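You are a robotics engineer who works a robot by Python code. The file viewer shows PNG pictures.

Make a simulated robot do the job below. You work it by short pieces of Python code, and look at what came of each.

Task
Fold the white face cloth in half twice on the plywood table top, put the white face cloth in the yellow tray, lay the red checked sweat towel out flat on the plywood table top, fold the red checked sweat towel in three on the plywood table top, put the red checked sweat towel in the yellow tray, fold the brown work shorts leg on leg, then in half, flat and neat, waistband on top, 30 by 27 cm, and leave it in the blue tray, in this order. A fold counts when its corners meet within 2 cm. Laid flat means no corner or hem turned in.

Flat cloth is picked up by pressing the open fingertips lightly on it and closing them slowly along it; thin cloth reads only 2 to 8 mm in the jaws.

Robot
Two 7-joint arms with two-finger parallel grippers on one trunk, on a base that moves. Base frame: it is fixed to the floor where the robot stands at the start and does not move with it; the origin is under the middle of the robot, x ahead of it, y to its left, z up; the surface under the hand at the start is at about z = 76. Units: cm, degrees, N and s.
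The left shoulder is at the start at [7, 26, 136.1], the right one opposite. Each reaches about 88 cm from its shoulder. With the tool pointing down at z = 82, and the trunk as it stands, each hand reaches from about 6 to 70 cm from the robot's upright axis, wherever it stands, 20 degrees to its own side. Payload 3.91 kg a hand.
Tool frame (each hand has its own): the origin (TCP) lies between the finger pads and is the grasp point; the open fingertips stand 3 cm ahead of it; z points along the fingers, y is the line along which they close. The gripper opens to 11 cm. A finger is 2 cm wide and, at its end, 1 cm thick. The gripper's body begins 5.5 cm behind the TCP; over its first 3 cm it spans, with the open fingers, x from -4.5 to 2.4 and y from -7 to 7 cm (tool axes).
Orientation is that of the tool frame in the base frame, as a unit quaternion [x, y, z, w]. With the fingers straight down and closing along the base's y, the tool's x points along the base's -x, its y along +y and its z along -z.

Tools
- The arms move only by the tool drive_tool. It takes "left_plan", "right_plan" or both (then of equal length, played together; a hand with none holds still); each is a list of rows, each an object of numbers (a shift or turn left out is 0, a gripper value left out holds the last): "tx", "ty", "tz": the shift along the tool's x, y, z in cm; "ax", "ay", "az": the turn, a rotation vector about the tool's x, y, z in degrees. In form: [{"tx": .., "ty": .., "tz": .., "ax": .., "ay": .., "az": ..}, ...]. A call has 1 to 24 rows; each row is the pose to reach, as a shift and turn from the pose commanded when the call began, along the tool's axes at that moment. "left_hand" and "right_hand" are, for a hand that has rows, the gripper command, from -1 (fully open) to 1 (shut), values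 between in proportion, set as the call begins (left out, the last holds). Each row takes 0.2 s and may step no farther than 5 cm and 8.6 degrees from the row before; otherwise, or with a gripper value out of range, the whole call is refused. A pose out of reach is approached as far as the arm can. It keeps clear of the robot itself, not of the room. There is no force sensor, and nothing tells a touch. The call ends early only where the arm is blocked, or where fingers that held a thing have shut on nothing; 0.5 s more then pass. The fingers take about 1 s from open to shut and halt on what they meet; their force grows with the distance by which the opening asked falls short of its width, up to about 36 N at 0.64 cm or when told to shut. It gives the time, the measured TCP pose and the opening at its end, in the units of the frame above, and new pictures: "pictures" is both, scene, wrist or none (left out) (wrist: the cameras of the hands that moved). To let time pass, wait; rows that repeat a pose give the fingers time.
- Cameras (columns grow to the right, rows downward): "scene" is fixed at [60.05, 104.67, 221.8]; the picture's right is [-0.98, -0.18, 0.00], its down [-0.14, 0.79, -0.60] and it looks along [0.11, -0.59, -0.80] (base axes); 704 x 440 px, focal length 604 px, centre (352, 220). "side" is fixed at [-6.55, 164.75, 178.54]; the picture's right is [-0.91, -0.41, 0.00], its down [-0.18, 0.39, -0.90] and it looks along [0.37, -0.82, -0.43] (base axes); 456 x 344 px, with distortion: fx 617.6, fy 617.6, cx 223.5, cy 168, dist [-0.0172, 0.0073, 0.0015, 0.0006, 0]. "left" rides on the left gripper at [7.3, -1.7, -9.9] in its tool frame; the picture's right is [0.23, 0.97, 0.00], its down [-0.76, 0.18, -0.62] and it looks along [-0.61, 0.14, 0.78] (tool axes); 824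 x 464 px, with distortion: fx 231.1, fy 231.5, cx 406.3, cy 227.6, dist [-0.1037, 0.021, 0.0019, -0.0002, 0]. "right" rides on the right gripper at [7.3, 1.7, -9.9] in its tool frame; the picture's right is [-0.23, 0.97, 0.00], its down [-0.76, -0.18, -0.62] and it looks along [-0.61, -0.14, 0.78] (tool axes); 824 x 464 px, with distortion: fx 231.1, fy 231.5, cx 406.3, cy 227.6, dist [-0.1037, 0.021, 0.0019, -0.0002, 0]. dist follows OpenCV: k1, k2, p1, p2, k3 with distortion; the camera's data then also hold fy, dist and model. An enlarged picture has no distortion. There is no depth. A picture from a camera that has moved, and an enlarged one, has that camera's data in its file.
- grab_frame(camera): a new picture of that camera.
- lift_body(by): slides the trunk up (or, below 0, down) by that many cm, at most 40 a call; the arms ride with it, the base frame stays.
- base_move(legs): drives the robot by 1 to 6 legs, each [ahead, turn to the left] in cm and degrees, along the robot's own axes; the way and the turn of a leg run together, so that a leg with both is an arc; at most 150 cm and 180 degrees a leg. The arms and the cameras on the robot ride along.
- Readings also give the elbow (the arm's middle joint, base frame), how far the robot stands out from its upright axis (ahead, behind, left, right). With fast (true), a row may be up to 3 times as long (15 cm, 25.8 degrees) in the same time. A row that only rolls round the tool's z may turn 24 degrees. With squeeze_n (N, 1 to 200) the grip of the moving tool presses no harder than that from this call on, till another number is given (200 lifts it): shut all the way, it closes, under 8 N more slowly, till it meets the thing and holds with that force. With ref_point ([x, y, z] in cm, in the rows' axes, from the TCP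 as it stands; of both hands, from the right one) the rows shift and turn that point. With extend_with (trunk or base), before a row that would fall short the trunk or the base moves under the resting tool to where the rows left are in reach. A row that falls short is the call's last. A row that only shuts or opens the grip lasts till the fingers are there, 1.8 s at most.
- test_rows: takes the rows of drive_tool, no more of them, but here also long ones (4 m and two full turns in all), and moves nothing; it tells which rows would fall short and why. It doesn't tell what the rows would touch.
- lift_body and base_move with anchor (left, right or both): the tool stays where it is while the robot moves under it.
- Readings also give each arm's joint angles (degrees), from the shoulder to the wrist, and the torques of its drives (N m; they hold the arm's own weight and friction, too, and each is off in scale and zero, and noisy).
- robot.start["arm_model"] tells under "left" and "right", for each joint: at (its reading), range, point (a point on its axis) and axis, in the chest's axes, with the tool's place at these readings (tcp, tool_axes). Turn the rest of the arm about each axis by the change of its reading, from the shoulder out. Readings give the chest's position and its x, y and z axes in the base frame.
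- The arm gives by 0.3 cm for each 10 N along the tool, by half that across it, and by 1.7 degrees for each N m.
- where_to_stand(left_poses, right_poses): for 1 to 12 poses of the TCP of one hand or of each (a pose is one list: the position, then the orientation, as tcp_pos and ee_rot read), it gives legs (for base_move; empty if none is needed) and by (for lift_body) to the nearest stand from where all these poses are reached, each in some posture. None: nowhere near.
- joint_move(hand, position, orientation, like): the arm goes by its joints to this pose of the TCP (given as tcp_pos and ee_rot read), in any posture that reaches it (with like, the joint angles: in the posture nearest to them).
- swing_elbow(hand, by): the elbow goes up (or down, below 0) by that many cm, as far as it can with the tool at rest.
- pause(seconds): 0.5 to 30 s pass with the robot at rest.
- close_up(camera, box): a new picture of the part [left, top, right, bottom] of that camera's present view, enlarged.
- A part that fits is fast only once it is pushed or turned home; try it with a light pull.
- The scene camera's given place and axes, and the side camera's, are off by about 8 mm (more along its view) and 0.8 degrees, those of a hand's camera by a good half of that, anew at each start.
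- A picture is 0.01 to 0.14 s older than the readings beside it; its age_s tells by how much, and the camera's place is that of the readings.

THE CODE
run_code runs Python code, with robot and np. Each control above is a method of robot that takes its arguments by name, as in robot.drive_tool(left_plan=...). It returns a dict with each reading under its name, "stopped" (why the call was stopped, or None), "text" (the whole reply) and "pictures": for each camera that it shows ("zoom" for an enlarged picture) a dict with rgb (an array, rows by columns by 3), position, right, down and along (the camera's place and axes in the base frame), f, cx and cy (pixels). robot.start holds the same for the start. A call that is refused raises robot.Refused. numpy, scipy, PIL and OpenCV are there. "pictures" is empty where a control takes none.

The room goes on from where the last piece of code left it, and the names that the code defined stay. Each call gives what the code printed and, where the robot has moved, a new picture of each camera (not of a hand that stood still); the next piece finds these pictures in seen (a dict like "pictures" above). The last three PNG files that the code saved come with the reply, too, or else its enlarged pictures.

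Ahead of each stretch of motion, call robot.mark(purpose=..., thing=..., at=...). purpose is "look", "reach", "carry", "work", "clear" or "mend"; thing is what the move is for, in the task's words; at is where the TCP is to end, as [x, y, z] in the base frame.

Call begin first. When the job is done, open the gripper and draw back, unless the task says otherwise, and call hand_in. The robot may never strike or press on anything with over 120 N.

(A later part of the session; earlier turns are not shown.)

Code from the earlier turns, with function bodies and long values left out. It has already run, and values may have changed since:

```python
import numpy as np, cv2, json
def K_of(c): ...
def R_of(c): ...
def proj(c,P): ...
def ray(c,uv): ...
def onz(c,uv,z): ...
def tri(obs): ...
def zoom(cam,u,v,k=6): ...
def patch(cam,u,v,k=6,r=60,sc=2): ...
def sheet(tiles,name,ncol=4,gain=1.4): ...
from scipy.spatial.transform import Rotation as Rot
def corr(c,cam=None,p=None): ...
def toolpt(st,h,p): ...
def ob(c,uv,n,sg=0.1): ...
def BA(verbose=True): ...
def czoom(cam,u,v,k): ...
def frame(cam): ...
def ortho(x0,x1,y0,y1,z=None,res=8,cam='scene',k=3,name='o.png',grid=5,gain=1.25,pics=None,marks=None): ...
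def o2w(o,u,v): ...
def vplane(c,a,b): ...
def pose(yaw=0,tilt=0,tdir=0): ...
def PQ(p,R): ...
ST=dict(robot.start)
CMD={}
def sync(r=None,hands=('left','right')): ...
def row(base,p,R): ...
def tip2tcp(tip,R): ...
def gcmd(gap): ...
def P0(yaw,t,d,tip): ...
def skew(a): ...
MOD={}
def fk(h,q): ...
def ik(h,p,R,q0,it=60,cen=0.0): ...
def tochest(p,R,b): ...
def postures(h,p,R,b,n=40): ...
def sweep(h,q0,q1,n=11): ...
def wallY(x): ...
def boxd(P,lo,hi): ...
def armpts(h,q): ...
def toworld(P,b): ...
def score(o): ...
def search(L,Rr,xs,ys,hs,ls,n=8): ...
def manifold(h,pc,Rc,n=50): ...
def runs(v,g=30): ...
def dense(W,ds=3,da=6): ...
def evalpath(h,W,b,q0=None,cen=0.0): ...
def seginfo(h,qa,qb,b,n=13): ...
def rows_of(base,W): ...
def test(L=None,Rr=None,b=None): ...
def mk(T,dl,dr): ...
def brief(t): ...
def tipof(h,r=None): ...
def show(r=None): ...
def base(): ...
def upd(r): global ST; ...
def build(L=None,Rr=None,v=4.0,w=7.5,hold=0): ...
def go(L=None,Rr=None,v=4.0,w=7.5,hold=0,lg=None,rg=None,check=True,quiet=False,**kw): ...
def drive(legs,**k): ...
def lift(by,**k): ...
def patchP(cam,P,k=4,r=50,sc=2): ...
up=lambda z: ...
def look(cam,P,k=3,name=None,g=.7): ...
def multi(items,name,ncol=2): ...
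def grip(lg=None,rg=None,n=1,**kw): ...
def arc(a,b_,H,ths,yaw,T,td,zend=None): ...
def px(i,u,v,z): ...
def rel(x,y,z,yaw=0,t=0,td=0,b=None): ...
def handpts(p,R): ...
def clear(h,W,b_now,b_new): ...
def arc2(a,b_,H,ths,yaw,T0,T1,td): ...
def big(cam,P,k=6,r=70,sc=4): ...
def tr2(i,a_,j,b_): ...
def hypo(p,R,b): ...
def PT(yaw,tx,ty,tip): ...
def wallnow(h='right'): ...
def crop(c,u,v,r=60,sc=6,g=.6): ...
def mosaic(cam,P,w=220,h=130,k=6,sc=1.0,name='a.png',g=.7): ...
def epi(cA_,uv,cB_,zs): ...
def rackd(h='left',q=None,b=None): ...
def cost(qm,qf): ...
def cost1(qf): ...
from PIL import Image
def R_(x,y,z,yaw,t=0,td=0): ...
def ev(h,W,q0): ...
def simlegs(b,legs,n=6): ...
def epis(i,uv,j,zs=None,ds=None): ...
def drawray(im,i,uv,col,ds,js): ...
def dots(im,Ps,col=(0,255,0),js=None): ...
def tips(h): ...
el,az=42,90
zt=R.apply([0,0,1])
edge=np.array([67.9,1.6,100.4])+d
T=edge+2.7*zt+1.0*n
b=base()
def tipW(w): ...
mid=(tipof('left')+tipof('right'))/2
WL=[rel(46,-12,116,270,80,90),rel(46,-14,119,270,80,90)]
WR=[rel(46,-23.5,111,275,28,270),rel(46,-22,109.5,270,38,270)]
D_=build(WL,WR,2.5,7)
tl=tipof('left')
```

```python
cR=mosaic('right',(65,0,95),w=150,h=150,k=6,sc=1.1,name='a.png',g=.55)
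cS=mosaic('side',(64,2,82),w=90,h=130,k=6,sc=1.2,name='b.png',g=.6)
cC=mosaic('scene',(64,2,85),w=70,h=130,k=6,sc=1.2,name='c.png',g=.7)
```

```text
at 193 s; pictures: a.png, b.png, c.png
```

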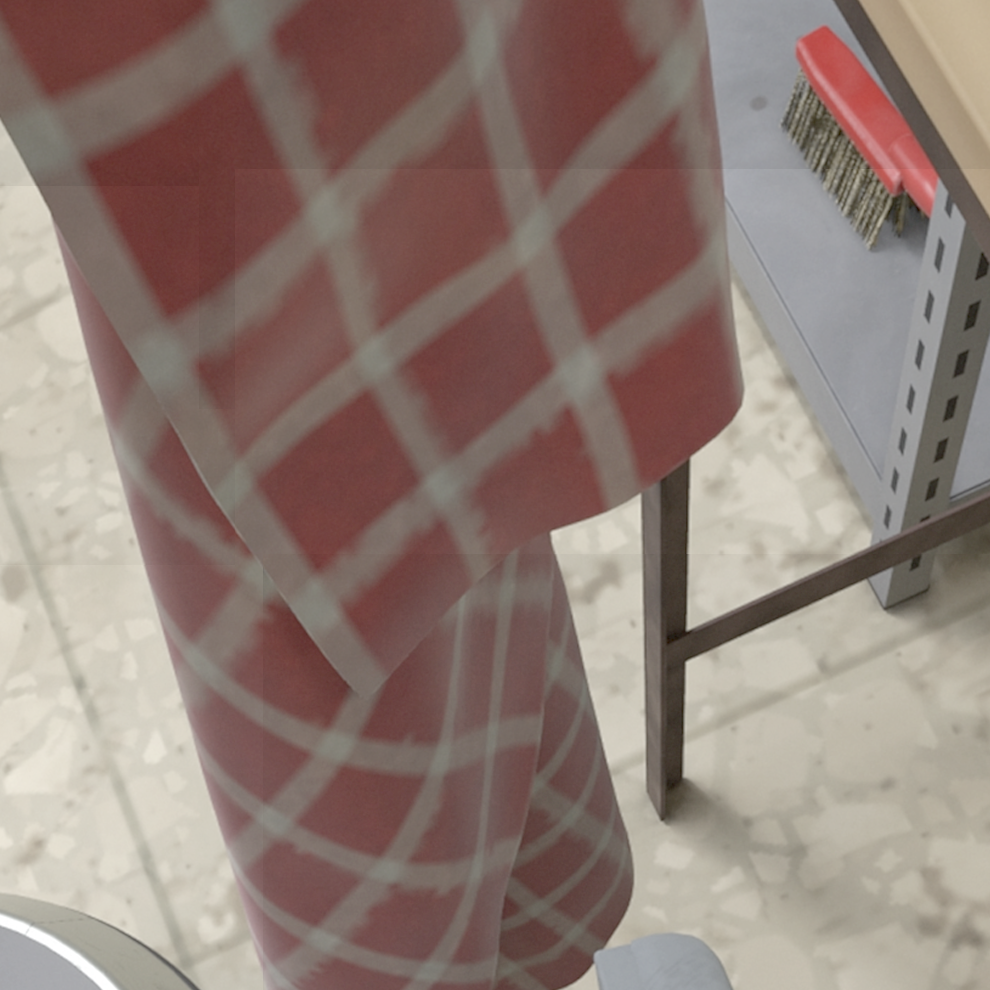

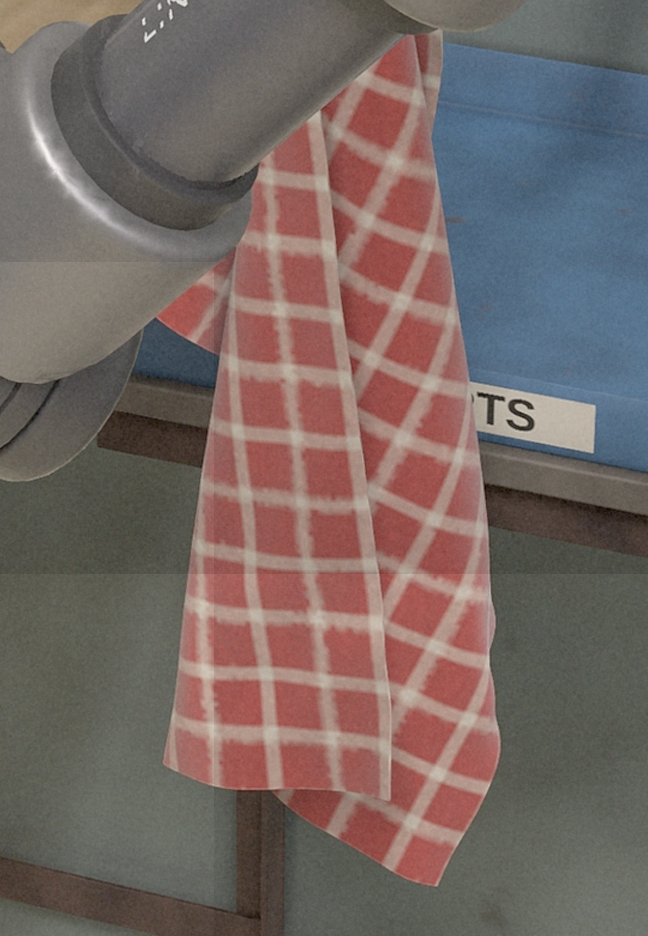

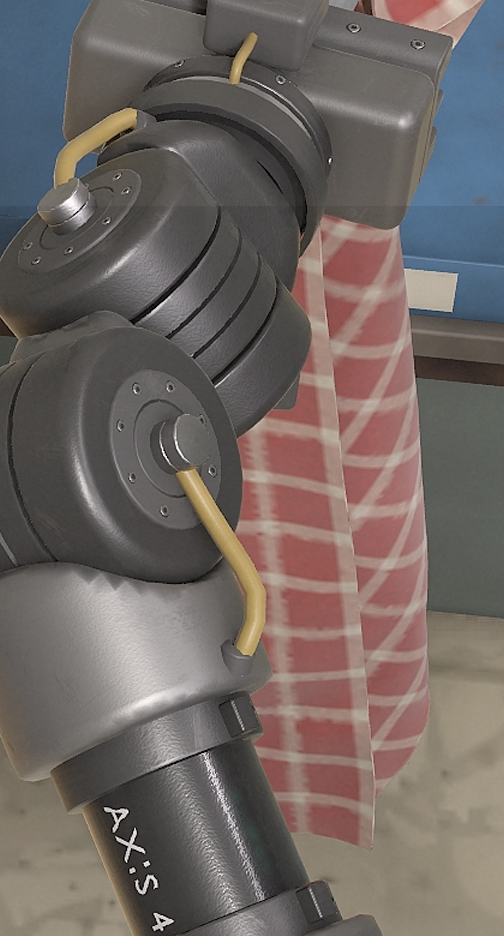

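```python
Pa,e=tri([(cS,(389,799)),(cC,(372,849))]); print('tail white corner',Pa,e)
pts=[]
for us,uc in (((387,745),(372,810)),((387,683),(369,768)),((381,622),(368,725)),((374,566),(362,680)),((366,505),(356,635)),((357,445),(351,590)),((350,383),(347,543))):
    P,e=tri([(cS,us),(cC,uc)]); pts.append(P); print(P.round(1),np.round(e,2))
print(np.linalg.norm(np.diff(pts,axis=0),axis=1))
# grid on the flap, by PnP
G=[((310,608),(0,0)),((235,490),(1,0)),((160,365),(2,0)),((440,488),(0,1)),((372,357),(1,1)),((325,215),(2,1)),((582,380),(0,2)),((530,238),(1,2))]
for pitch in (2.8,3.0,3.2):
    obj=np.array([[a*pitch,c*pitch,0] for _,(a,c) in G],float); img=np.array([u for u,_ in G],float)
    ok,rvs,tvs,er=cv2.solvePnPGeneric(obj,img,K_of(cR),None,flags=cv2.SOLVEPNP_IPPE)
    for rv,tv,e in zip(rvs,tvs,er):
        Rm=R_of(cR).T@cv2.Rodrigues(rv)[0]; O=cR['position']+R_of(cR).T@tv.ravel(); nrm=Rm[:,2]
        dr=ray(cR,(367,695)); Dp=cR['position']+dr*((O-cR['position'])@nrm/(dr@nrm))
        print(pitch,e.round(1),'D',Dp.round(1),'short dir',Rm[:,0].round(2),'long dir',Rm[:,1].round(2),'n',nrm.round(2),'dist to left',np.linalg.norm(Dp-tipof('left')).round(1))
```

```text
tail white corner [57.2   9.77 70.64] [np.float64(0.049075570500066466), np.float64(0.04907557050009559)]
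[57.4  9.6 73.3] [0.04 0.04]
[57.7  9.4 76.3] [0.11 0.11]
[58.   9.5 79.3] [0.09 0.09]
[58.5  9.1 81.9] [0.06 0.06]
[59.   9.1 84.8] [0.07 0.07]
[59.4  9.  87.6] [0.05 0.05]
[59.8  9.  90.5] [0.05 0.05]
[3.   3.08 2.61 2.93 2.9  2.94]
2.8 [6.2] D [61.8 -1.  92.7] short dir [-0.18  0.01  0.98] long dir [0.96 0.21 0.17] n [-0.21  0.98 -0.05] dist to left 26.8
2.8 [11.8] D [61.5 -4.9 98. ] short dir [-0.04  1.   -0.04] long dir [0.94 0.05 0.33] n [ 0.34 -0.02 -0.94] dist to left 22.8
3.0 [6.2] D [61.9  0.3 90.8] short dir [-0.18  0.01  0.98] long dir [0.96 0.21 0.17] n [-0.21  0.98 -0.05] dist to left 28.4
3.0 [11.8] D [61.6 -3.9 96.6] short dir [-0.04  1.   -0.04] long dir [0.94 0.05 0.33] n [ 0.34 -0.02 -0.94] dist to left 23.7
3.2 [6.2] D [62.   1.7 89. ] short dir [-0.18  0.01  0.98] long dir [0.96 0.21 0.17] n [-0.21  0.98 -0.05] dist to left 30.2
3.2 [11.8] D [61.7 -2.8 95.1] short dir [-0.04  1.   -0.04] long dir [0.94 0.05 0.33] n [ 0.34 -0.02 -0.94] dist to left 24.8
at 193 s; pictures: none, as the robot has not moved
```

```python
b=base(); qL=ST['left_joint angles']; qR=ST['right_joint angles']
Dw=np.array([61.8,-.4,91.8]); off=Dw-tipof('left'); print(off)
res=[]
for phi in (0,25,50):
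  for (x,y,z) in ((52,-22,122),(60,-22,122),(60,-22,132),(52,-22,132),(60,-16,132),(60,-28,128),(52,-16,128)):
    wl=rel(x,y,z,270+phi,80,90+phi)
    oL=evalpath('left',[CMD['left'],wl],b,q0=qL); sL=score(oL)
    if sL[0]>.3: print(phi,x,y,z,'L',sL); continue
    Dn=tipW(wl)+Rot.from_euler('z',phi,degrees=True).apply(off); line=[]
    for t in (60,75,90):
        td=192+phi; R=pose(td,t,td); zt=R.apply([0,0,1]); T=Dn+up(1.8)+2.5*zt
        oR=evalpath('right',[CMD['right'],P0(td,t,td,T-7*zt),P0(td,t,td,T)],b,q0=qR); line.append((t,score(oR)))
    print(phi,x,y,z,'L',sL,'D',Dn.round(),line)
```

```text
[ -0.86  -4.21 -27.23]
0 52 -22 122 L (0.0, 22, 57, 15) D [66. -9. 95.] [(60, (11.8, 0, 17, 19)), (75, (14.5, 0, 17, 19)), (90, (13.4, 0, 17, 15))]
0 60 -22 122 L (0.0, 18, 55, 15) D [ 74. -11.  95.] [(60, (2.2, 0, 17, 19)), (75, (13.7, 0, 17, 14)), (90, (15.2, 0, 17, 16))]
0 60 -22 132 L (0.0, 18, 55, 16) D [ 74. -11. 105.] [(60, (2.1, 0, 17, 20)), (75, (12.2, 0, 17, 20)), (90, (16.0, 0, 17, 15))]
0 52 -22 132 L (0.0, 21, 57, 16) D [ 66.  -9. 105.] [(60, (5.3, 0, 17, 20)), (75, (10.4, 0, 17, 19)), (90, (14.4, 0, 17, 17))]
0 60 -16 132 L (0.0, 23, 61, 16) D [ 75.  -5. 105.] [(60, (2.3, 0, 17, 18)), (75, (13.0, 0, 17, 18)), (90, (15.7, 0, 17, 16))]
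0 60 -28 128 L (0.0, 10, 49, 15) D [ 73. -17. 101.] [(60, (1.9, 0, 17, 21)), (75, (12.5, 0, 17, 22)), (90, (16.2, 0, 17, 15))]
0 52 -16 128 L (0.0, 25, 63, 16) D [ 67.  -3. 101.] [(60, (11.7, 0, 17, 18)), (75, (14.8, 0, 17, 15)), (90, (13.5, 0, 17, 15))]
25 52 -22 122 L (0.0, 19, 57, 10) D [68. -9. 95.] [(60, (3.7, 0, 17, 21)), (75, (8.8, 0, 17, 20)), (90, (12.5, 0, 17, 20))]
25 60 -22 122 L (0.0, 18, 55, 12) D [ 76. -11.  95.] [(60, (1.5, 0, 17, 21)), (75, (5.5, 0, 17, 21)), (90, (8.7, 0, 15, 19))]
25 60 -22 132 L (0.0, 17, 55, 15) D [ 76. -11. 105.] [(60, (0.9, 0, 17, 22)), (75, (6.1, 0, 17, 22)), (90, (12.7, 0, 17, 21))]
25 52 -22 132 L (0.0, 17, 57, 13) D [ 68.  -9. 105.] [(60, (2.6, 0, 17, 22)), (75, (7.8, 0, 17, 22)), (90, (14.1, 0, 17, 21))]
25 60 -16 132 L (0.0, 25, 61, 16) D [ 77.  -5. 105.] [(60, (1.1, 0, 17, 20)), (75, (6.2, 0, 17, 20)), (90, (10.8, 0, 17, 20))]
25 60 -28 128 L (0.0, 10, 49, 13) D [ 75. -16. 101.] [(60, (1.2, 0, 17, 23)), (75, (6.3, 0, 17, 23)), (90, (10.5, 0, 12, 22))]
25 52 -16 128 L (0.0, 26, 63, 14) D [ 69.  -3. 101.] [(60, (3.9, 0, 17, 20)), (75, (9.0, 0, 17, 19)), (90, (13.9, 0, 17, 19))]
50 52 -22 122 L (0.0, 7, 55, 5) D [70. -8. 95.] [(60, (3.1, 0, 17, 21)), (75, (8.3, 0, 17, 22)), (90, (12.8, 0, 17, 19))]
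50 60 -22 122 L (0.0, 10, 53, 7) D [ 78. -10.  95.] [(60, (2.5, 0, 17, 22)), (75, (5.8, 0, 17, 20)), (90, (8.7, 0, 17, 19))]
50 60 -22 132 L (0.0, 11, 53, 11) D [ 78. -10. 105.] [(60, (2.5, 0, 17, 22)), (75, (7.3, 0, 17, 23)), (90, (11.8, 0, 17, 21))]
50 52 -22 132 L (0.0, 12, 55, 9) D [ 70.  -8. 105.] [(60, (2.5, 0, 17, 22)), (75, (7.7, 0, 17, 22)), (90, (14.0, 0, 17, 22))]
50 60 -16 132 L (0.0, 17, 59, 12) D [ 79.  -4. 105.] [(60, (1.9, 0, 17, 21)), (75, (6.6, 0, 17, 21)), (90, (10.5, 0, 17, 21))]
50 60 -28 128 L (0.0, 3, 47, 9) D [ 77. -16. 101.] [(60, (3.5, 0, 14, 23)), (75, (7.3, 0, 14, 22)), (90, (11.2, 0, 13, 21))]
50 52 -16 128 L (0.0, 14, 61, 7) D [ 71.  -3. 101.] [(60, (2.6, 0, 17, 20)), (75, (7.9, 0, 17, 20)), (90, (22.5, 0, 17, 21))]
at 193 s; pictures: none, as the robot has not moved
```

```python
from scipy.optimize import minimize
wl=rel(52,-10,127,270,80,90); tl2=tipW(wl); Dn=tl2+off; print(tl2,Dn)
td=205; Rg=pose(td+180,90,td); zt=Rg.apply([0,0,1]); print('cam dir',Rg.apply([1,0,0]).round(2))
T=Dn+up(1.8)+2.5*zt; wpre=P0(td+180,90,td,T-10*zt)
pc,Rc=tochest(*wpre,b)
sols=[]
for j3 in (-30,0,20,40):
    q,e=ik('right',pc,Rc,[10,10,j3,80,0,0,0]); sols.append(q); print(q.round(),round(e,2),toworld(fk('right',q)[3][3],b).round())
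def handpts(h,q):
    p,R,A,P=fk(h,q); return np.array([p+R@np.array(v) for v in([0,3,3],[0,-3,3],[8,0,-10],[0,7,-7],[0,-7,-7],[-5,0,-9])])
def segc(qa,qb,n=11):
    s=seginfo('right',qa,qb,b,n); dm=99; zl=999; wl_=99
    for t in np.linspace(0,1,n):
        q=qa*(1-t)+qb*t; a=toworld(armpts('right',q)[0],b); hp=toworld(handpts('right',q),b)
        for pts,r in ((a,6),(hp,1.5)):
            c=np.c_[np.full(len(pts),tl2[0]-1),np.full(len(pts),tl2[1]),np.clip(pts[:,2],60,tl2[2]+3)]
            dm=min(dm,(np.linalg.norm(pts-c,axis=1)-r-5).min()); zl=min(zl,pts[:,2].min()-r); wl_=min(wl_,(pts[:,1]-wallY(pts[:,0])).min()-r)
    s.update(towel=dm,zl=zl,wl=wl_); return s
qa=np.array(qR,float); lo,hi=MOD['right']['rng'].T
def cost(qm,qf):
    c=0
    for s,(x,y) in ((segc(qa,qm,9),(qa,qm)),(segc(qm,qf,9),(qm,qf))):
        c+=s['L']+.1*np.abs(x-y).max()+10*(max(0,s['dev']-15)+max(0,s['sink']-3.5)+max(0,3-s['towel'])+max(0,88-s['zl'])+max(0,12-s['wl'])+max(0,9-s['body']))
    return c
best=[]
for qf in sols[1:3]:
  for q0 in ([60,5,70,20,20,-30,-40],[60,-10,50,60,70,-70,-40],[70,0,110,30,40,-20,-60]):
    r=minimize(cost,q0,args=(qf,),method='Powell',bounds=list(zip(lo+4,hi-4)),options=dict(maxfev=700,xtol=1,ftol=.01))
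    best.append((r.fun,r.x,qf)); print(round(r.fun),r.x.round(),qf.round())
best.sort(key=lambda x:x[0]); _,qm,qf=best[0]
for x,y in((qa,qm),(qm,qf)): print({k:round(float(v),1) for k,v in segc(x,y,21).items()})
```

```text
[ 69.37   6.78 127.  ] [68.51  2.57 99.77]
cam dir [ 0. -0. -1.]
[-16.  30. -20. 108.  -5.  11.  20.] 0.0 [ 13. -18. 109.]
[-19.  19.  -5. 108. -23.  10.  14.] 0.0 [ 12. -12. 107.]
[-19.  13.   4. 107. -34.   8.  10.] 0.0 [ 12.  -8. 106.]
[-18.   6.  13. 107. -44.   6.   7.] 0.0 [ 13.  -5. 105.]
301 [ 76. -10.  51.  36.  80.  24. -80.] [-19.  19.  -5. 108. -23.  10.  14.]
345 [ 69.  -9.  35.  60.  80. -40. -17.] [-19.  19.  -5. 108. -23.  10.  14.]
310 [ 80. -11.  35.  31.  80.  11. -80.] [-19.  19.  -5. 108. -23.  10.  14.]
204 [ 36. -14.  47.  52.  70.  35. -73.] [-19.  13.   4. 107. -34.   8.  10.]
265 [ 42. -11.  30.  62.  80. -55.   0.] [-19.  13.   4. 107. -34.   8.  10.]
289 [  79.  -11.   42.   34.   80.   10. -103.] [-19.  13.   4. 107. -34.   8.  10.]
{'dev': 15.2, 'sink': 0.0, 'wall': 13.1, 'ymax': 1.7, 'zmin': 97.5, 'xmax': 66.0, 'body': 9.3, 'L': 48.3, 'towel': 4.3, 'zl': 89.7, 'wl': 9.1}
{'dev': 13.1, 'sink': 0.0, 'wall': 11.9, 'ymax': 1.7, 'zmin': 97.5, 'xmax': 67.6, 'body': 8.6, 'L': 56.2, 'towel': 2.7, 'zl': 89.7, 'wl': 7.4}
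at 193 s; pictures: none, as the robot has not moved
```

```python
wl=rel(54,-10,127,270,80,90); tl2=tipW(wl); Dn=tl2+off
T=Dn+up(1.8)+2.5*zt; wpre=P0(td+180,90,td,T-9*zt); pc,Rc=tochest(*wpre,b)
fam=[]
q=np.array([-19,19,-5,108,-23,10,14.])
for k in range(6):
    q,e=ik('right',pc,Rc,q); fam.append(q.copy()); q=q+[0,-8,10,0,-12,0,0]
for q in fam: print(q.round(),toworld(fk('right',q)[3][3],b).round())
best=[]
for qf in fam[2:5]:
  for q0 in ([36,-14,47,52,70,35,-73],[45,-18,60,40,60,20,-60],[50,-10,80,20,50,10,-60]):
    r=minimize(cost,q0,args=(qf,),method='Powell',bounds=list(zip(lo+4,hi-4)),options=dict(maxfev=900,xtol=1,ftol=.005))
    best.append((r.fun,r.x,qf)); print(round(r.fun),r.x.round(),qf.round())
best.sort(key=lambda x:x[0]); _,qm,qf=best[0]
for x,y in((qa,qm),(qm,qf)): print({k:round(float(v),1) for k,v in segc(x,y,21).items()})
for x,y in((qa,qm),(qm,qf)):
    for t in np.linspace(0,1,6):
        p,R,A,P=fk('right',x*(1-t)+y*t); print(toworld(p,b).round(),toworld(P[3],b).round(),toworld(P[5],b).round())
```

```text
[-14.  19.  -6. 105. -23.   8.  14.] [ 14. -12. 106.]
[-14.  12.   4. 104. -35.   7.  10.] [ 15.  -8. 105.]
[-13.   5.  13. 104. -46.   4.   6.] [ 16.  -4. 105.]
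[-11.  -2.  22. 102. -57.   1.   3.] [ 18.  -1. 104.]
[ -8.  -8.  32. 101. -67.  -2.  -1.] [ 20.   2. 104.]
[ -4. -13.  41. 100. -77.  -6.  -3.] [ 23.   5. 104.]
254 [  79.  -18.   63.   60.   70.   24. -109.] [-13.   5.  13. 104. -46.   4.   6.]
250 [  82.  -16.   61.   44.   73.   34. -113.] [-13.   5.  13. 104. -46.   4.   6.]
262 [ 68.  -8.  58.  20.  74.  17. -15.] [-13.   5.  13. 104. -46.   4.   6.]
240 [  84.  -19.   63.   45.   71.   32. -125.] [-11.  -2.  22. 102. -57.   1.   3.]
238 [ 83. -17.  60.  44.  72.  14. -10.] [-11.  -2.  22. 102. -57.   1.   3.]
229 [63. -8. 67. 20. 69. 25. 56.] [-11.  -2.  22. 102. -57.   1.   3.]
189 [ 34. -16.  47.  52.  70.  38. -86.] [ -8.  -8.  32. 101. -67.  -2.  -1.]
239 [ 85. -18.  65.  43.  70.  21. -14.] [ -8.  -8.  32. 101. -67.  -2.  -1.]
195 [ 62. -10.  64.  25.  70.  12.  23.] [ -8.  -8.  32. 101. -67.  -2.  -1.]
{'dev': 15.3, 'sink': 0.0, 'wall': 14.1, 'ymax': 2.9, 'zmin': 96.9, 'xmax': 65.4, 'body': 8.6, 'L': 48.0, 'towel': 4.1, 'zl': 88.7, 'wl': 9.3}
{'dev': 13.1, 'sink': 1.1, 'wall': 16.3, 'ymax': 2.9, 'zmin': 95.8, 'xmax': 69.9, 'body': 6.8, 'L': 50.0, 'towel': 1.7, 'zl': 88.0, 'wl': 11.5}
[ 59. -16. 107.] [ 54. -22. 143.] [ 57. -31. 119.]
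[ 49. -25. 100.] [ 56. -19. 136.] [ 55. -34. 116.]
[ 43. -33.  99.] [ 56. -14. 129.] [ 55. -35. 114.]
[ 43. -38. 101.] [ 54.  -9. 123.] [ 59. -32. 110.]
[ 49. -38. 100.] [ 51.  -3. 117.] [ 62. -25. 105.]
[ 56. -31.  97.] [ 46.   3. 112.] [ 62. -13.  98.]
[ 56. -31.  97.] [ 46.   3. 112.] [ 62. -13.  98.]
[ 60. -36.  96.] [ 41.   3. 109.] [ 60. -17.  96.]
[ 65. -35.  98.] [ 36.   3. 107.] [ 57. -18.  97.]
[ 69. -28. 101.] [ 31.   2. 105.] [ 54. -17.  98.]
[ 69. -16. 103.] [ 26.   2. 104.] [ 50. -14. 100.]
[ 62.  -2. 102.] [ 20.   2. 104.] [ 45. -10. 102.]
at 193 s; pictures: none, as the robot has not moved
```

```python
for qm_,qf_ in (([62,-10,64,25,70,12,23],fam[4]),([34,-16,47,52,70,38,-86],fam[4])):
  qm_=np.array(qm_,float)
  for x,y in((qa,qm_),(qm_,qf_)):
    print({k:round(float(v),1) for k,v in segc(x,y,21).items()})
    for t in np.linspace(0,1,5):
        p,R,A,P=fk('right',x*(1-t)+y*t); print('  ',toworld(p,b).round(),toworld(P[3],b).round(),toworld(P[5],b).round())
def selfmotion(h,q,sgn,n=80,step=3):
    p,R,_,_=fk(h,q); R=Rot.from_matrix(R); out=[np.array(q,float)]; lo,hi=MOD[h]['rng'].T; prev=None
    for i in range(n):
        pp,RR,A,P=fk(h,out[-1]); J=np.vstack([np.cross(A,pp-P).T,20*A.T]); v=np.linalg.svd(J)[2][-1]
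        v=v*(np.sign(v[2])*sgn if prev is None else np.sign(v@prev)); prev=v
        q2=out[-1]+v*step
        if (q2<lo).any() or (q2>hi).any(): break
        q2,e=ik(h,p,R,q2); out.append(q2)
    return out
for tip,t,tdr in (((86,-28,100),60,160),((84,-26,98),60,175),((84,-22,98),65,190),((80,-30,98),60,170),((88,-22,104),70,185)):
  for yw in (tdr+90,tdr+135,tdr+180):
    w=P0(yw,t,tdr,tip); o=evalpath('right',[CMD['right'],w],b,q0=qR)
    sm=selfmotion('right',o[-1]['q'],-1,n=150); print(tip,t,tdr,yw,score(o),o[-1]['q'].round(),'->',sm[-1].round(),len(sm))
```

```text
{'dev': 14.9, 'sink': 0.0, 'wall': 14.7, 'ymax': -2.2, 'zmin': 96.1, 'xmax': 77.6, 'body': 16.6, 'L': 39.8, 'towel': 2.7, 'zl': 91.5, 'wl': 8.7}
   [ 59. -16. 107.] [ 54. -22. 143.] [ 57. -31. 119.]
   [ 58. -28. 102.] [ 56. -18. 139.] [ 60. -35. 119.]
   [ 61. -34. 101.] [ 57. -14. 134.] [ 66. -34. 119.]
   [ 68. -34. 100.] [ 57.  -9. 130.] [ 73. -26. 117.]
   [ 74. -25.  96.] [ 56.  -3. 125.] [ 77. -13. 111.]
{'dev': 12.5, 'sink': 3.6, 'wall': 14.4, 'ymax': 2.4, 'zmin': 92.5, 'xmax': 77.6, 'body': 8.4, 'L': 55.5, 'towel': 1.7, 'zl': 87.7, 'wl': 9.9}
   [ 74. -25.  96.] [ 56.  -3. 125.] [ 77. -13. 111.]
   [ 75. -36.  93.] [ 50.  -2. 116.] [ 70. -20. 102.]
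   [ 75. -36.  97.] [ 42.  -1. 109.] [ 63. -22. 100.]
   [ 73. -23. 101.] [ 31.   1. 105.] [ 55. -18. 100.]
   [ 62.  -2. 102.] [ 20.   2. 104.] [ 45. -10. 102.]
{'dev': 15.7, 'sink': 0.0, 'wall': 14.0, 'ymax': 2.9, 'zmin': 97.0, 'xmax': 65.5, 'body': 8.5, 'L': 48.6, 'towel': 3.9, 'zl': 88.7, 'wl': 9.3}
   [ 59. -16. 107.] [ 54. -22. 143.] [ 57. -31. 119.]
   [ 47. -27.  99.] [ 56. -17. 135.] [ 54. -35. 115.]
   [ 42. -37. 100.] [ 55. -12. 126.] [ 57. -34. 112.]
   [ 47. -39. 101.] [ 52.  -5. 118.] [ 61. -27. 106.]
   [ 56. -31.  97.] [ 46.   3. 112.] [ 62. -13.  98.]
{'dev': 12.9, 'sink': 1.1, 'wall': 16.5, 'ymax': 2.9, 'zmin': 95.8, 'xmax': 70.0, 'body': 6.8, 'L': 49.5, 'towel': 1.7, 'zl': 88.0, 'wl': 11.7}
   [ 56. -31.  97.] [ 46.   3. 112.] [ 62. -13.  98.]
   [ 62. -36.  96.] [ 40.   3. 109.] [ 59. -17.  96.]
   [ 68. -32. 100.] [ 34.   3. 106.] [ 56. -18.  98.]
   [ 70. -19. 103.] [ 27.   2. 104.] [ 51. -15. 100.]
   [ 62.  -2. 102.] [ 20.   2. 104.] [ 45. -10. 102.]
(86, -28, 100) 60 160 250 (0.0, 0, 17, 19) [ 85.  -6. 147.  74.   2. -44. -55.] -> [ 48.  44. -73.  74.   2. -38. 172.] 115
(86, -28, 100) 60 160 295 (0.0, 0, 17, 19) [  85.   -6.  147.   74.    2.  -44. -100.] -> [  80.   38. -135.   74.    5.  -40.  172.] 143
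(86, -28, 100) 60 160 340 (0.0, 0, 17, 18) [  80.  -12.  133.   74.    1.  -45. -128.] -> [  85.   34. -146.   74.    6.  -40.  137.] 141
(84, -26, 98) 60 175 265 (0.0, 0, 17, 21) [ 84.   2. 147.  73.  30. -51. -86.] -> [ 51.  48. -85.  75.   5. -22. 172.] 134
(84, -26, 98) 60 175 310 (0.0, 0, 17, 21) [  84.    2.  147.   73.   30.  -51. -131.] -> [  71.   45. -124.   74.   17.  -25.  149.] 151
(84, -26, 98) 60 175 355 (0.0, 0, 17, 19) [  80.   -5.  136.   73.   25.  -56. -159.] -> [  78.   40. -141.   74.   22.  -27.  114.] 151
(84, -22, 98) 65 190 280 (0.0, 0, 17, 22) [  79.    8.  147.   64.   54.  -51. -111.] -> [ 46.  48. -79.  71.   7.  -4. 161.] 151
(84, -22, 98) 65 190 325 (0.0, 0, 17, 22) [  79.    8.  147.   64.   54.  -51. -156.] -> [ 46.  48. -79.  71.   7.  -4. 116.] 151
(84, -22, 98) 65 190 370 (0.0, 0, 17, 19) [  74.   -4.  125.   67.   44.  -67. -172.] -> [  62.   47. -112.   70.   22.   -8.   88.] 151
(80, -30, 98) 60 170 260 (0.0, 0, 17, 21) [ 84.   6. 147.  78.  31. -55. -88.] -> [ 45.  54. -80.  80.   7. -25. 171.] 136
(80, -30, 98) 60 170 305 (0.0, 0, 17, 21) [  84.    6.  147.   78.   31.  -55. -133.] -> [  65.   52. -115.   79.   17.  -27.  143.] 151
(80, -30, 98) 60 170 350 (0.0, 0, 17, 20) [  80.   -2.  136.   78.   25.  -60. -159.] -> [  75.   49. -134.   79.   22.  -30.  108.] 151
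(88, -22, 104) 70 185 275 (0.0, 0, 17, 21) [  86.    4.  147.   69.   46.  -56. -102.] -> [ 58.  47. -95.  73.  15. -13. 171.] 151
(88, -22, 104) 70 185 320 (0.0, 0, 17, 21) [  86.    4.  147.   69.   46.  -56. -147.] -> [ 58.  47. -95.  73.  15. -13. 126.] 151
(88, -22, 104) 70 185 365 (0.0, 0, 17, 20) [  83.   -4.  133.   70.   38.  -64. -172.] -> [  69.   45. -117.   73.   24.  -16.   93.] 151
at 193 s; pictures: none, as the robot has not moved
```

```python
w=P0(315,62,178,(84,-25,98))
robot.mark(purpose='reach',thing='red checked sweat towel',at=list(T-3*zt))
go([wl],[w],v=4,w=8)
r=upd(robot.swing_elbow(hand='right',by=-40)); print(r['text'][:200]); show(); print(wallnow())
```

```text
l tip [ 71.3    6.42 127.05] err [-0.03 -0.03  0.05] [-0.   0.  -0.1] gap 0.21 q [ 52  12 -36  92 -61   5  53] el [62.5, 50.8, 121.0]
r tip [ 83.92 -25.07  98.01] err [-0.08 -0.06  0.  ] [-0.  -0.2 -0.2] gap 4.51 q [  78   -6  132   73   25  -60 -114] el [58.6, -5.9, 132.1]
t 196.6 base (19.8, 25.4, -9.7, 6.0) stopped None
time: 199.5
left_tcp_pos: [71.84, 9.33, 127.56]
left_ee_rot: [0.586, 0.494, -0.491, 0.414]
left_finger_gap: 0.21
left_joint angles: [51.8, 12.3, -36.5, 92.2, -61.3, 5.0, 52.4]
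left_joint torques: [21.
l tip [ 71.34   6.42 127.04] err [-0.   -0.03  0.04] [ 0.1 -0.  -0. ] gap 0.21 q [ 52  12 -36  92 -61   5  52] el [62.5, 50.8, 121.1]
r tip [ 83.98 -25.02  97.99] err [-0.02 -0.   -0.01] [-0.  -0.  -0.3] gap 4.51 q [ 33  -8  58  71 -37 -48  10] el [44.3, -2.3, 111.4]
t 199.5 base (19.8, 25.4, -9.7, 6.1) stopped None
27.4
at 200 s; pictures: scene, right, left, side
```

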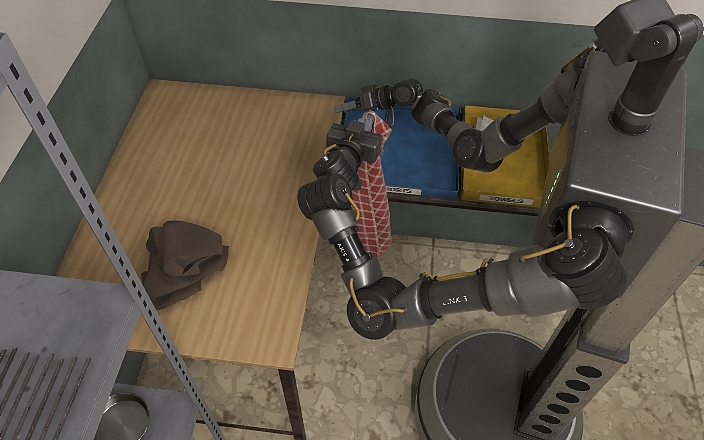

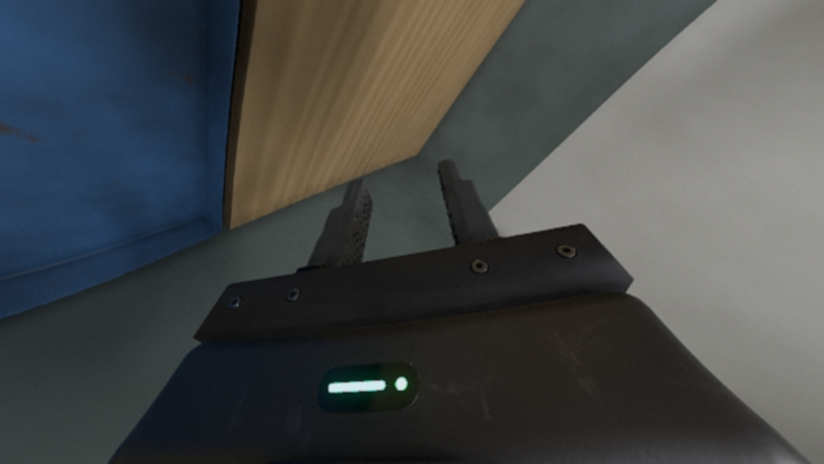

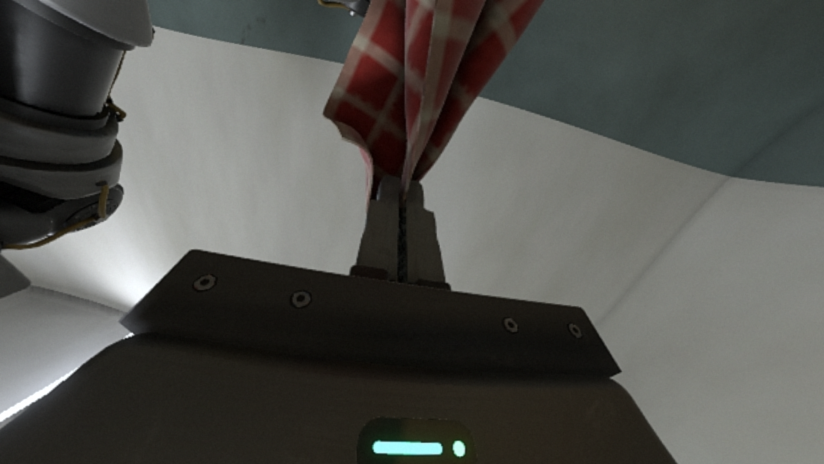

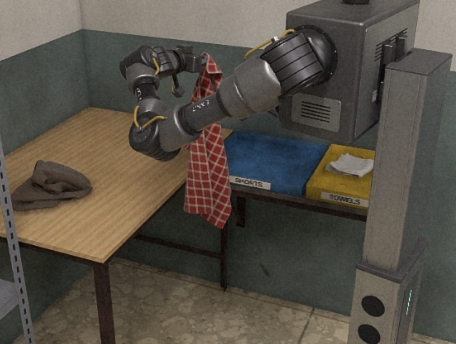

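```python
sync(); b=base(); Dn=tipof('left')+off; T=Dn+up(1.8)+2.5*zt
WR=[P0(355,78,192,(68,-14,100.5)),P0(td+180,90,td,T-10*zt)]
o=evalpath('right',[CMD['right']]+WR,b,q0=ST['right_joint angles']); print(score(o),o[-1]['q'].round())
go(None,WR,v=4,w=8,rg=3.5)
cs=multi([('scene',Dn,5),('side',Dn,5),('right',Dn,2),('left',Dn,3)],'a.png')
im=np.array(Image.open('a.png')).copy(); dots(im,[Dn]); Image.fromarray(im).save('a.png')
```

```text
(0.0, 0, 27, 7) [ -2. -15.  49.  99. -84.  -8.  -5.]
l tip [ 71.31   6.42 127.05] err [-0.02  0.    0.01] [-0.1  0.  -0.1] gap 0.21 q [ 52  12 -36  92 -61   5  52] el [62.5, 50.8, 121.0]
r tip [ 63.57  -1.   101.62] err [-0.1  -0.05  0.01] [ 0.3 -0.1  0.2] gap 3.55 q [ -8  -8  33 101 -69  -1   0] el [19.8, 2.3, 104.5]
t 203.8 base (19.8, 25.4, -9.7, 6.0) stopped None
at 205 s; pictures: scene, right, side, a.png
```

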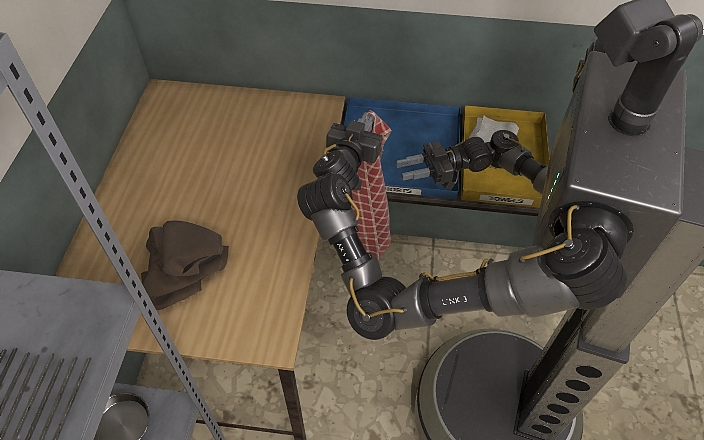

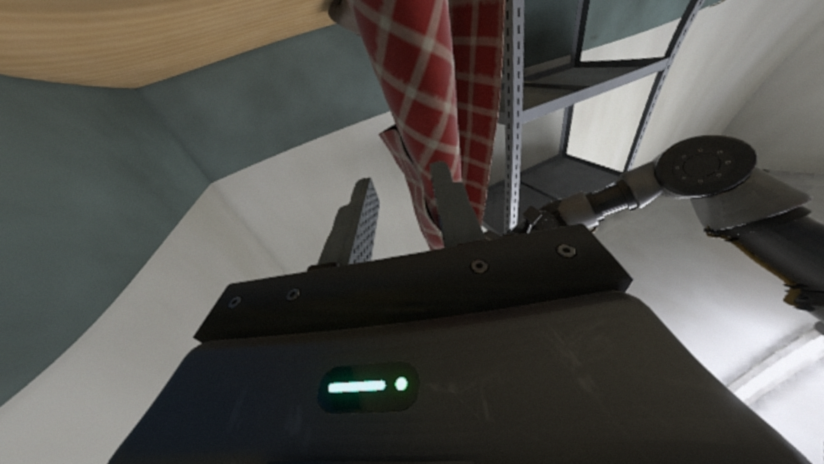

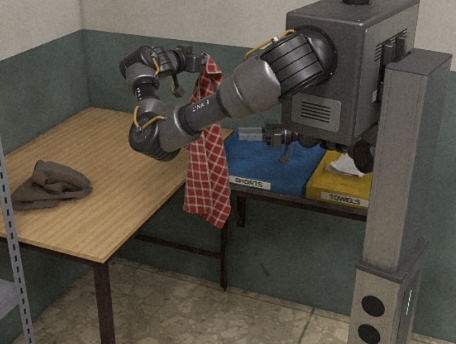

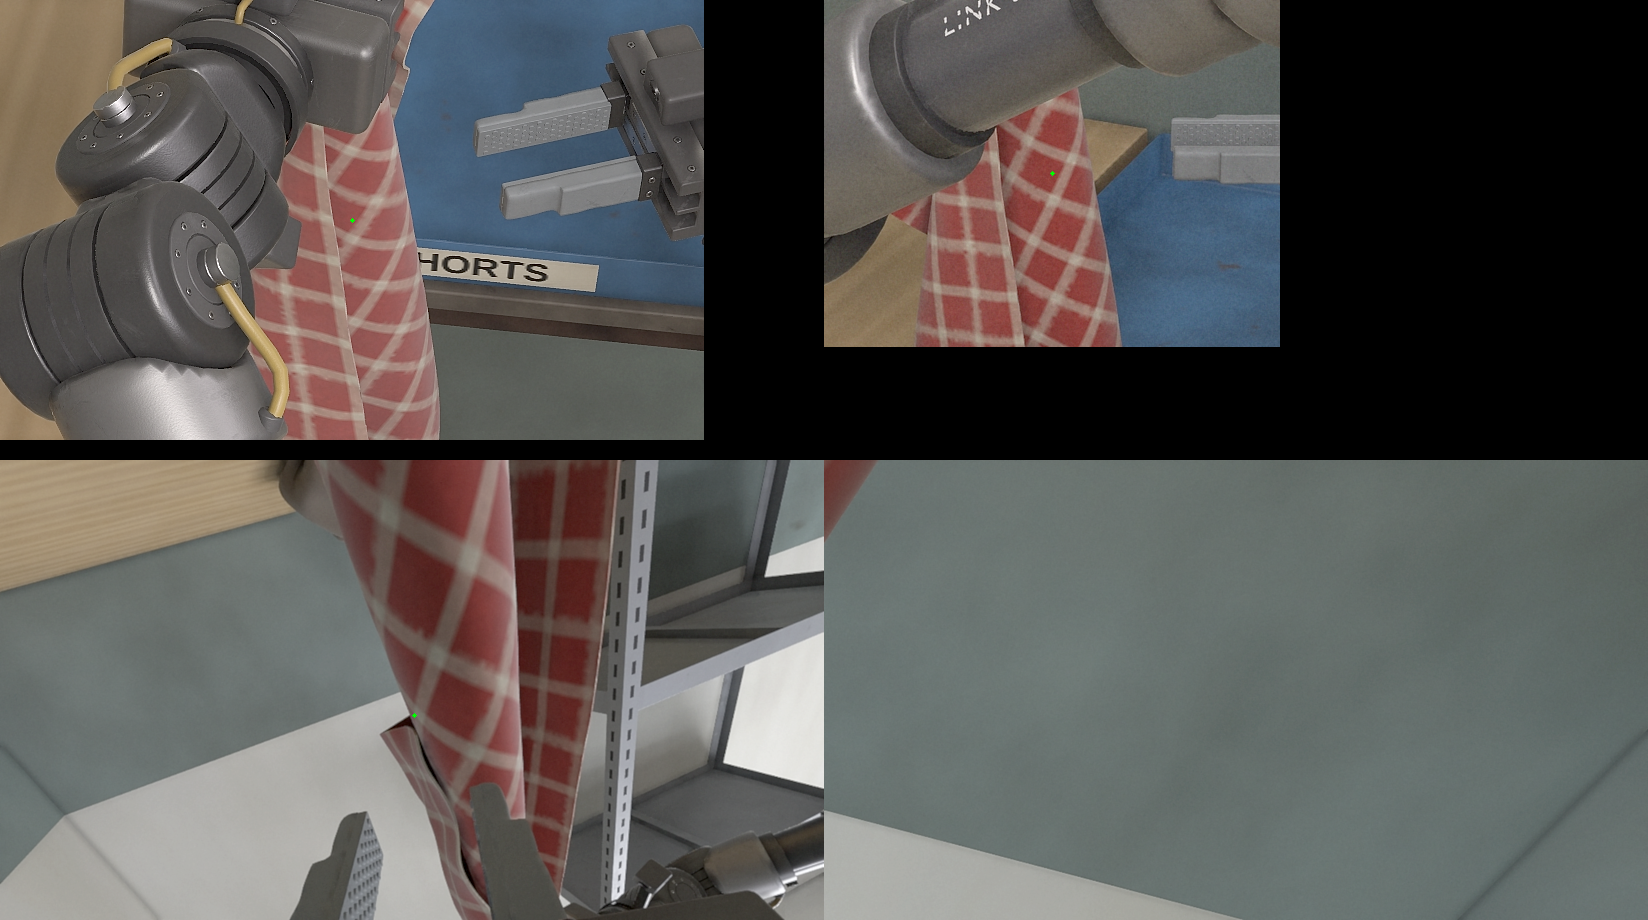

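```python
cR0=dict(cR); cR0['position']=cR['position']+(tipof('left')-np.array([62.64,3.79,118.82]))
cR1=mosaic('right',Dn+up(3),w=110,h=130,k=6,sc=1.5,name='a.png',g=.55)
im=np.array(Image.open('a.png')).copy()
for uv,col in (((367,695),(0,255,0)),((290,615),(255,255,0)),((213,497),(0,255,255)),((140,378),(255,0,255)),((478,582),(0,0,255)),((622,503),(255,128,0)),((740,405),(255,255,255))):
    dr=ray(cR0,uv)
    for t in np.arange(19,32,1.):
        q=proj(cR1,cR0['position']+dr*t)[0]; cv2.circle(im,tuple(q.round().astype(int).tolist()),3 if t%5==0 else 1,col,-1)
Image.fromarray(im).save('a.png'); print(im.shape)
```

```text
(1170, 990, 3)
at 205 s; pictures: a.png
```

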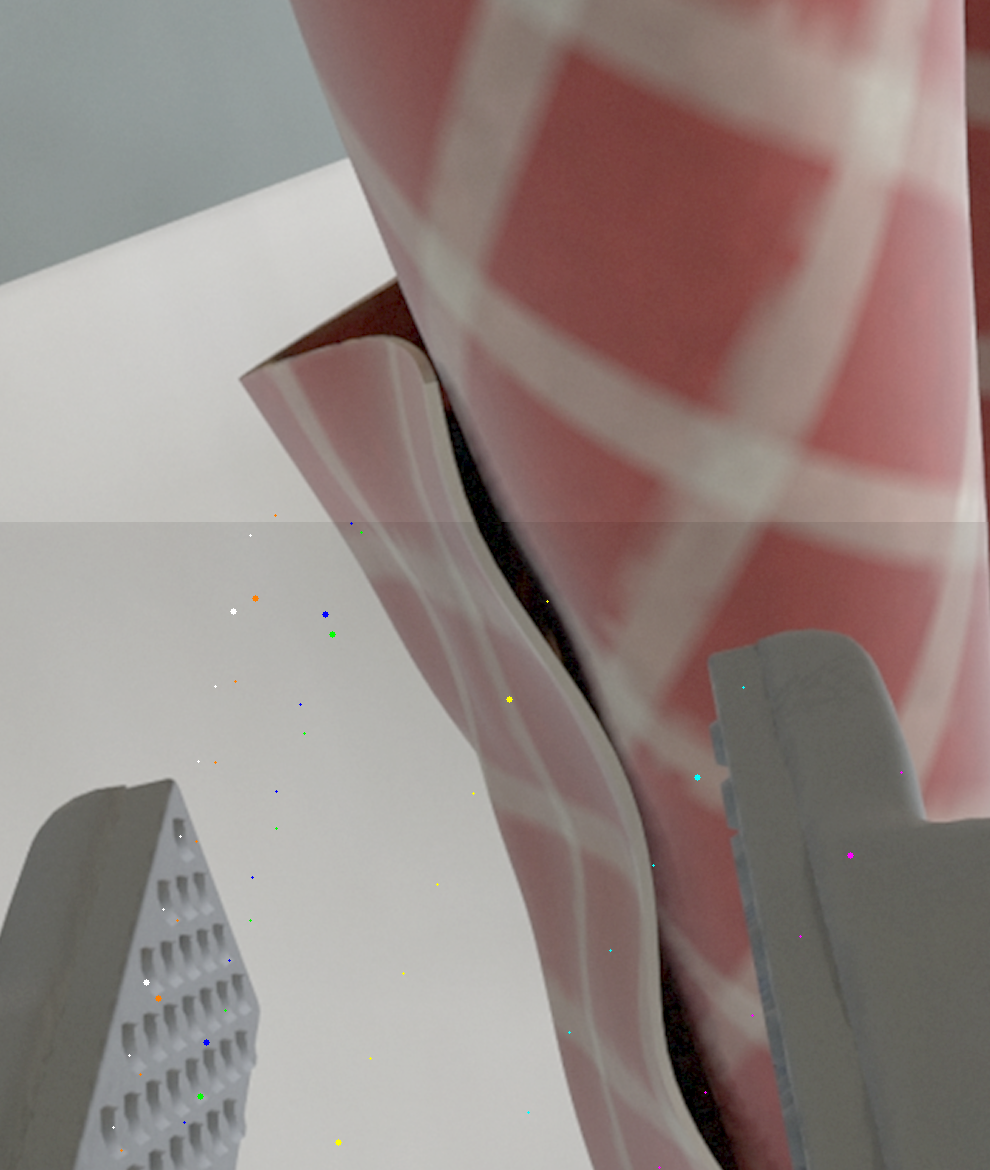

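```python
for nm,a,c in (('D',(367,695),(430,382)),('r1',(478,582),(390,337)),('r2',(622,503),(277,362)),('r3',(740,405),(242,378)),('s1',(290,615),(490,575)),('s2',(213,497),(645,870)),('s3',(140,378),(690,1130)),('x11',(440,488),(455,595)),('x12',(582,380),(395,560))):
    P,e=tri([(cR0,a),(cR1,c)]); print(nm,P.round(1),np.round(e[0],2))
cS1=mosaic('side',Dn,w=70,h=70,k=6,sc=2,name='b.png',g=.6); cC1=mosaic('scene',Dn,w=60,h=60,k=6,sc=2.3,name='c.png')
im=np.array(Image.open('b.png')).copy(); im2=np.array(Image.open('c.png')).copy()
for uv,col in (((738,475),(0,255,0)),((455,285),(255,255,0)),((882,115),(0,255,255)),((965,525),(255,0,255))):
    dr=ray(cR1,uv)
    for t in np.arange(15,26,1.):
        for c_,i_ in((cS1,im),(cC1,im2)):
            q=proj(c_,cR1['position']+dr*t)[0]; cv2.circle(i_,tuple(q.round().astype(int).tolist()),4 if t%5==0 else 2,col,-1)
Image.fromarray(im).save('b.png'); Image.fromarray(im2).save('c.png'); print(cR1['position'])
```

```text
D [ 70.4   1.9 100.6] 0.12
r1 [ 73.2   2.8 101. ] 0.06
r2 [ 76.1   2.5 101.7] 0.2
r3 [ 78.4   2.7 102.4] 0.28
s1 [ 69.7   2.2 102.6] 0.3
s2 [ 69.1   2.6 105.7] 0.03
s3 [ 68.6   2.2 108.7] 0.04
x11 [ 72.8   2.7 103.8] 0.09
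x12 [ 75.6   3.  104.2] 0.15
[51.24 -4.9  94.83]
at 205 s; pictures: b.png, c.png
```

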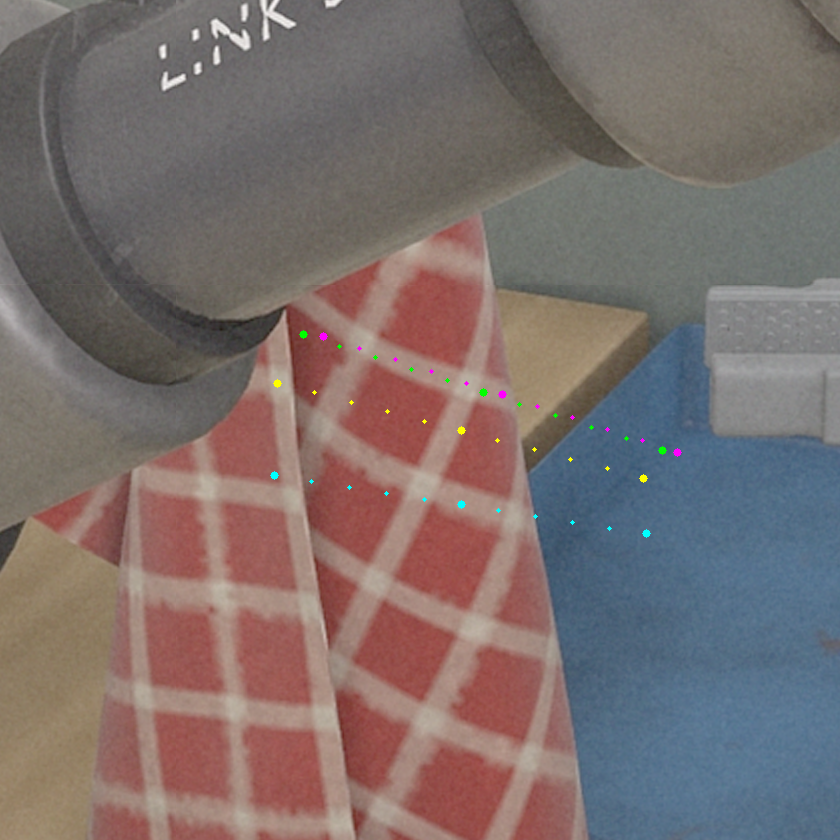

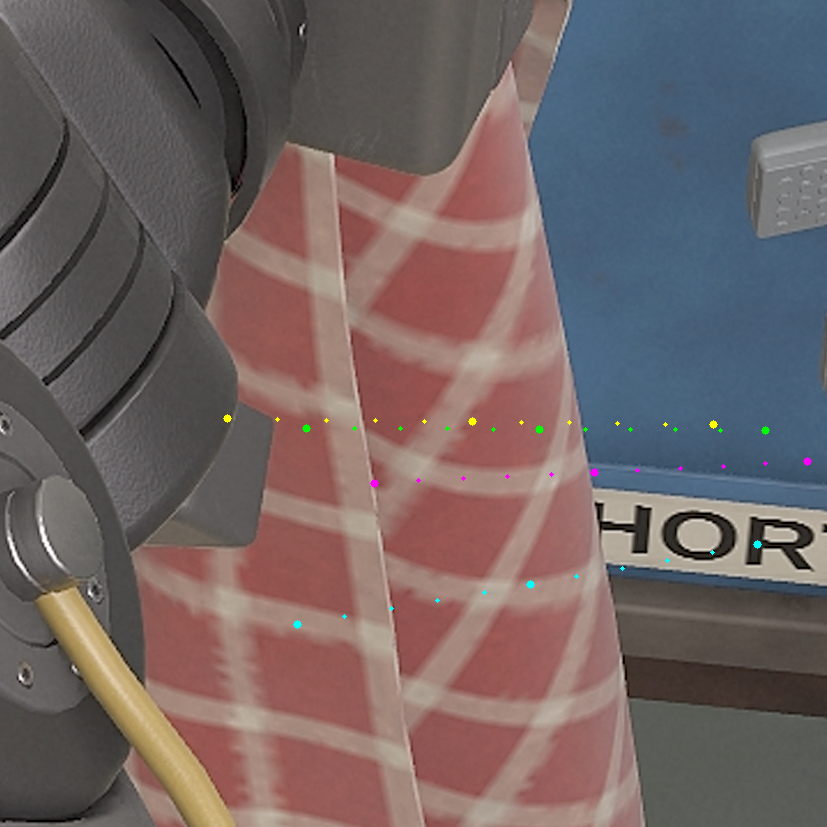

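```python
for nm,a,s_,c_ in (('mag',(965,525),(470,385),(530,478)),('cyan',(882,115),(512,515),(590,572))):
    print(nm,tri([(cR1,a),(cS1,s_)]),tri([(cR1,a),(cC1,c_)]))
for uv,ts in (((738,475),(18.5,19,19.5)),((455,285),(18,19,20)),((620,700),(19,20,21)),((432,375),(18,19,20,21)),((560,600),(18,19,20,21))):
    print(uv,[(cR1['position']+ray(cR1,uv)*t).round(1).tolist() for t in ts])
# earlier view: crossings on the back of that fold
for uv in ((335,748),(240,600),(130,440),(275,822)):
    print(uv,[( (cR0['position']+ray(cR0,uv)*t).round(1).tolist(), proj(cR1,cR0['position']+ray(cR0,uv)*t)[0].round().tolist()) for t in (24,26,28,30)])
```

```text
mag (array([ 67.38,   5.72, 102.77]), [np.float64(0.014789939512729559), np.float64(0.014789939512762378)]) (array([ 67.83,   6.04, 102.99]), [np.float64(0.028045639260556962), np.float64(0.02804563926056702)])
cyan (array([66.58,  4.83, 98.9 ]), [np.float64(0.03178425687656307), np.float64(0.03178425687653806)]) (array([66.65,  4.85, 98.95]), [np.float64(0.011101564685889414), np.float64(0.01110156468587793)])
(738, 475) [[66.7, 3.1, 101.2], [67.1, 3.3, 101.3], [67.5, 3.6, 101.5]]
(455, 285) [[67.5, 1.4, 99.2], [68.4, 1.8, 99.4], [69.3, 2.1, 99.7]]
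(620, 700) [[67.1, 1.8, 102.8], [67.9, 2.2, 103.3], [68.8, 2.6, 103.7]]
(432, 375) [[67.5, 1.0, 99.8], [68.4, 1.4, 100.0], [69.3, 1.7, 100.3], [70.2, 2.0, 100.6]]
(560, 600) [[66.7, 1.3, 101.6], [67.6, 1.7, 102.0], [68.4, 2.0, 102.3], [69.3, 2.4, 102.7]]
(335, 748) [([69.5, -3.5, 107.1], [153.0, 1206.0]), ([69.5, -2.4, 105.5], [201.0, 1031.0]), ([69.5, -1.2, 103.8], [252.0, 844.0]), ([69.5, -0.1, 102.2], [307.0, 641.0])]
(240, 600) [([68.9, -1.7, 108.5], [359.0, 1254.0]), ([68.9, -0.5, 107.0], [430.0, 1092.0]), ([68.9, 0.8, 105.4], [504.0, 920.0]), ([68.9, 2.1, 103.9], [584.0, 735.0])]
(130, 440) [([68.3, -0.1, 110.0], [547.0, 1320.0]), ([68.2, 1.3, 108.6], [636.0, 1172.0]), ([68.2, 2.7, 107.2], [730.0, 1015.0]), ([68.1, 4.2, 105.8], [829.0, 849.0])]
(275, 822) [([68.3, -4.0, 106.8], [129.0, 1261.0]), ([68.2, -2.9, 105.1], [177.0, 1082.0]), ([68.1, -1.8, 103.4], [229.0, 887.0]), ([68.0, -0.7, 101.8], [287.0, 673.0])]
at 205 s; pictures: none, as the robot has not moved
```

```python
Dp=np.array([70.4,1.9,100.6]); a_=np.radians(18); u=np.array([np.cos(a_),np.sin(a_),0]); v_=np.array([-np.sin(a_),np.cos(a_),0]); td=198; g=5.0
t1=Dp+2.8*u-(g/2+1.3)*v_; t1[2]=98.8
WR=[P0(td+180,90,td,t1-5*u),P0(td+180,90,td,t1),P0(td+180,90,td,t1+5.0*v_)]
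go(None,WR,v=[2.2,2.2,1.2],w=8,rg=g)
cs=multi([('scene',Dp,5),('side',Dp,5),('right',Dp+3*v_+up(1),2.2)],'a.png')
```

```text
l tip [ 71.31   6.44 127.06] err [-0.03  0.02  0.02] [-0.1 -0.1  0.1] gap 0.21 q [ 52  12 -36  92 -61   5  52] el [62.5, 50.79, 121.1]
r tip [72.6   3.94 98.88] err [-0.09  0.01  0.06] [ 0.1 -0.3  0.4] gap 5.04 q [ -5  -1   2  91 -30   4  -3] el [22.0, -0.8, 104.3]
t 207.9 base (19.7, 25.4, -9.7, 6.1) stopped None
at 210 s; pictures: scene, right, side, a.png
```

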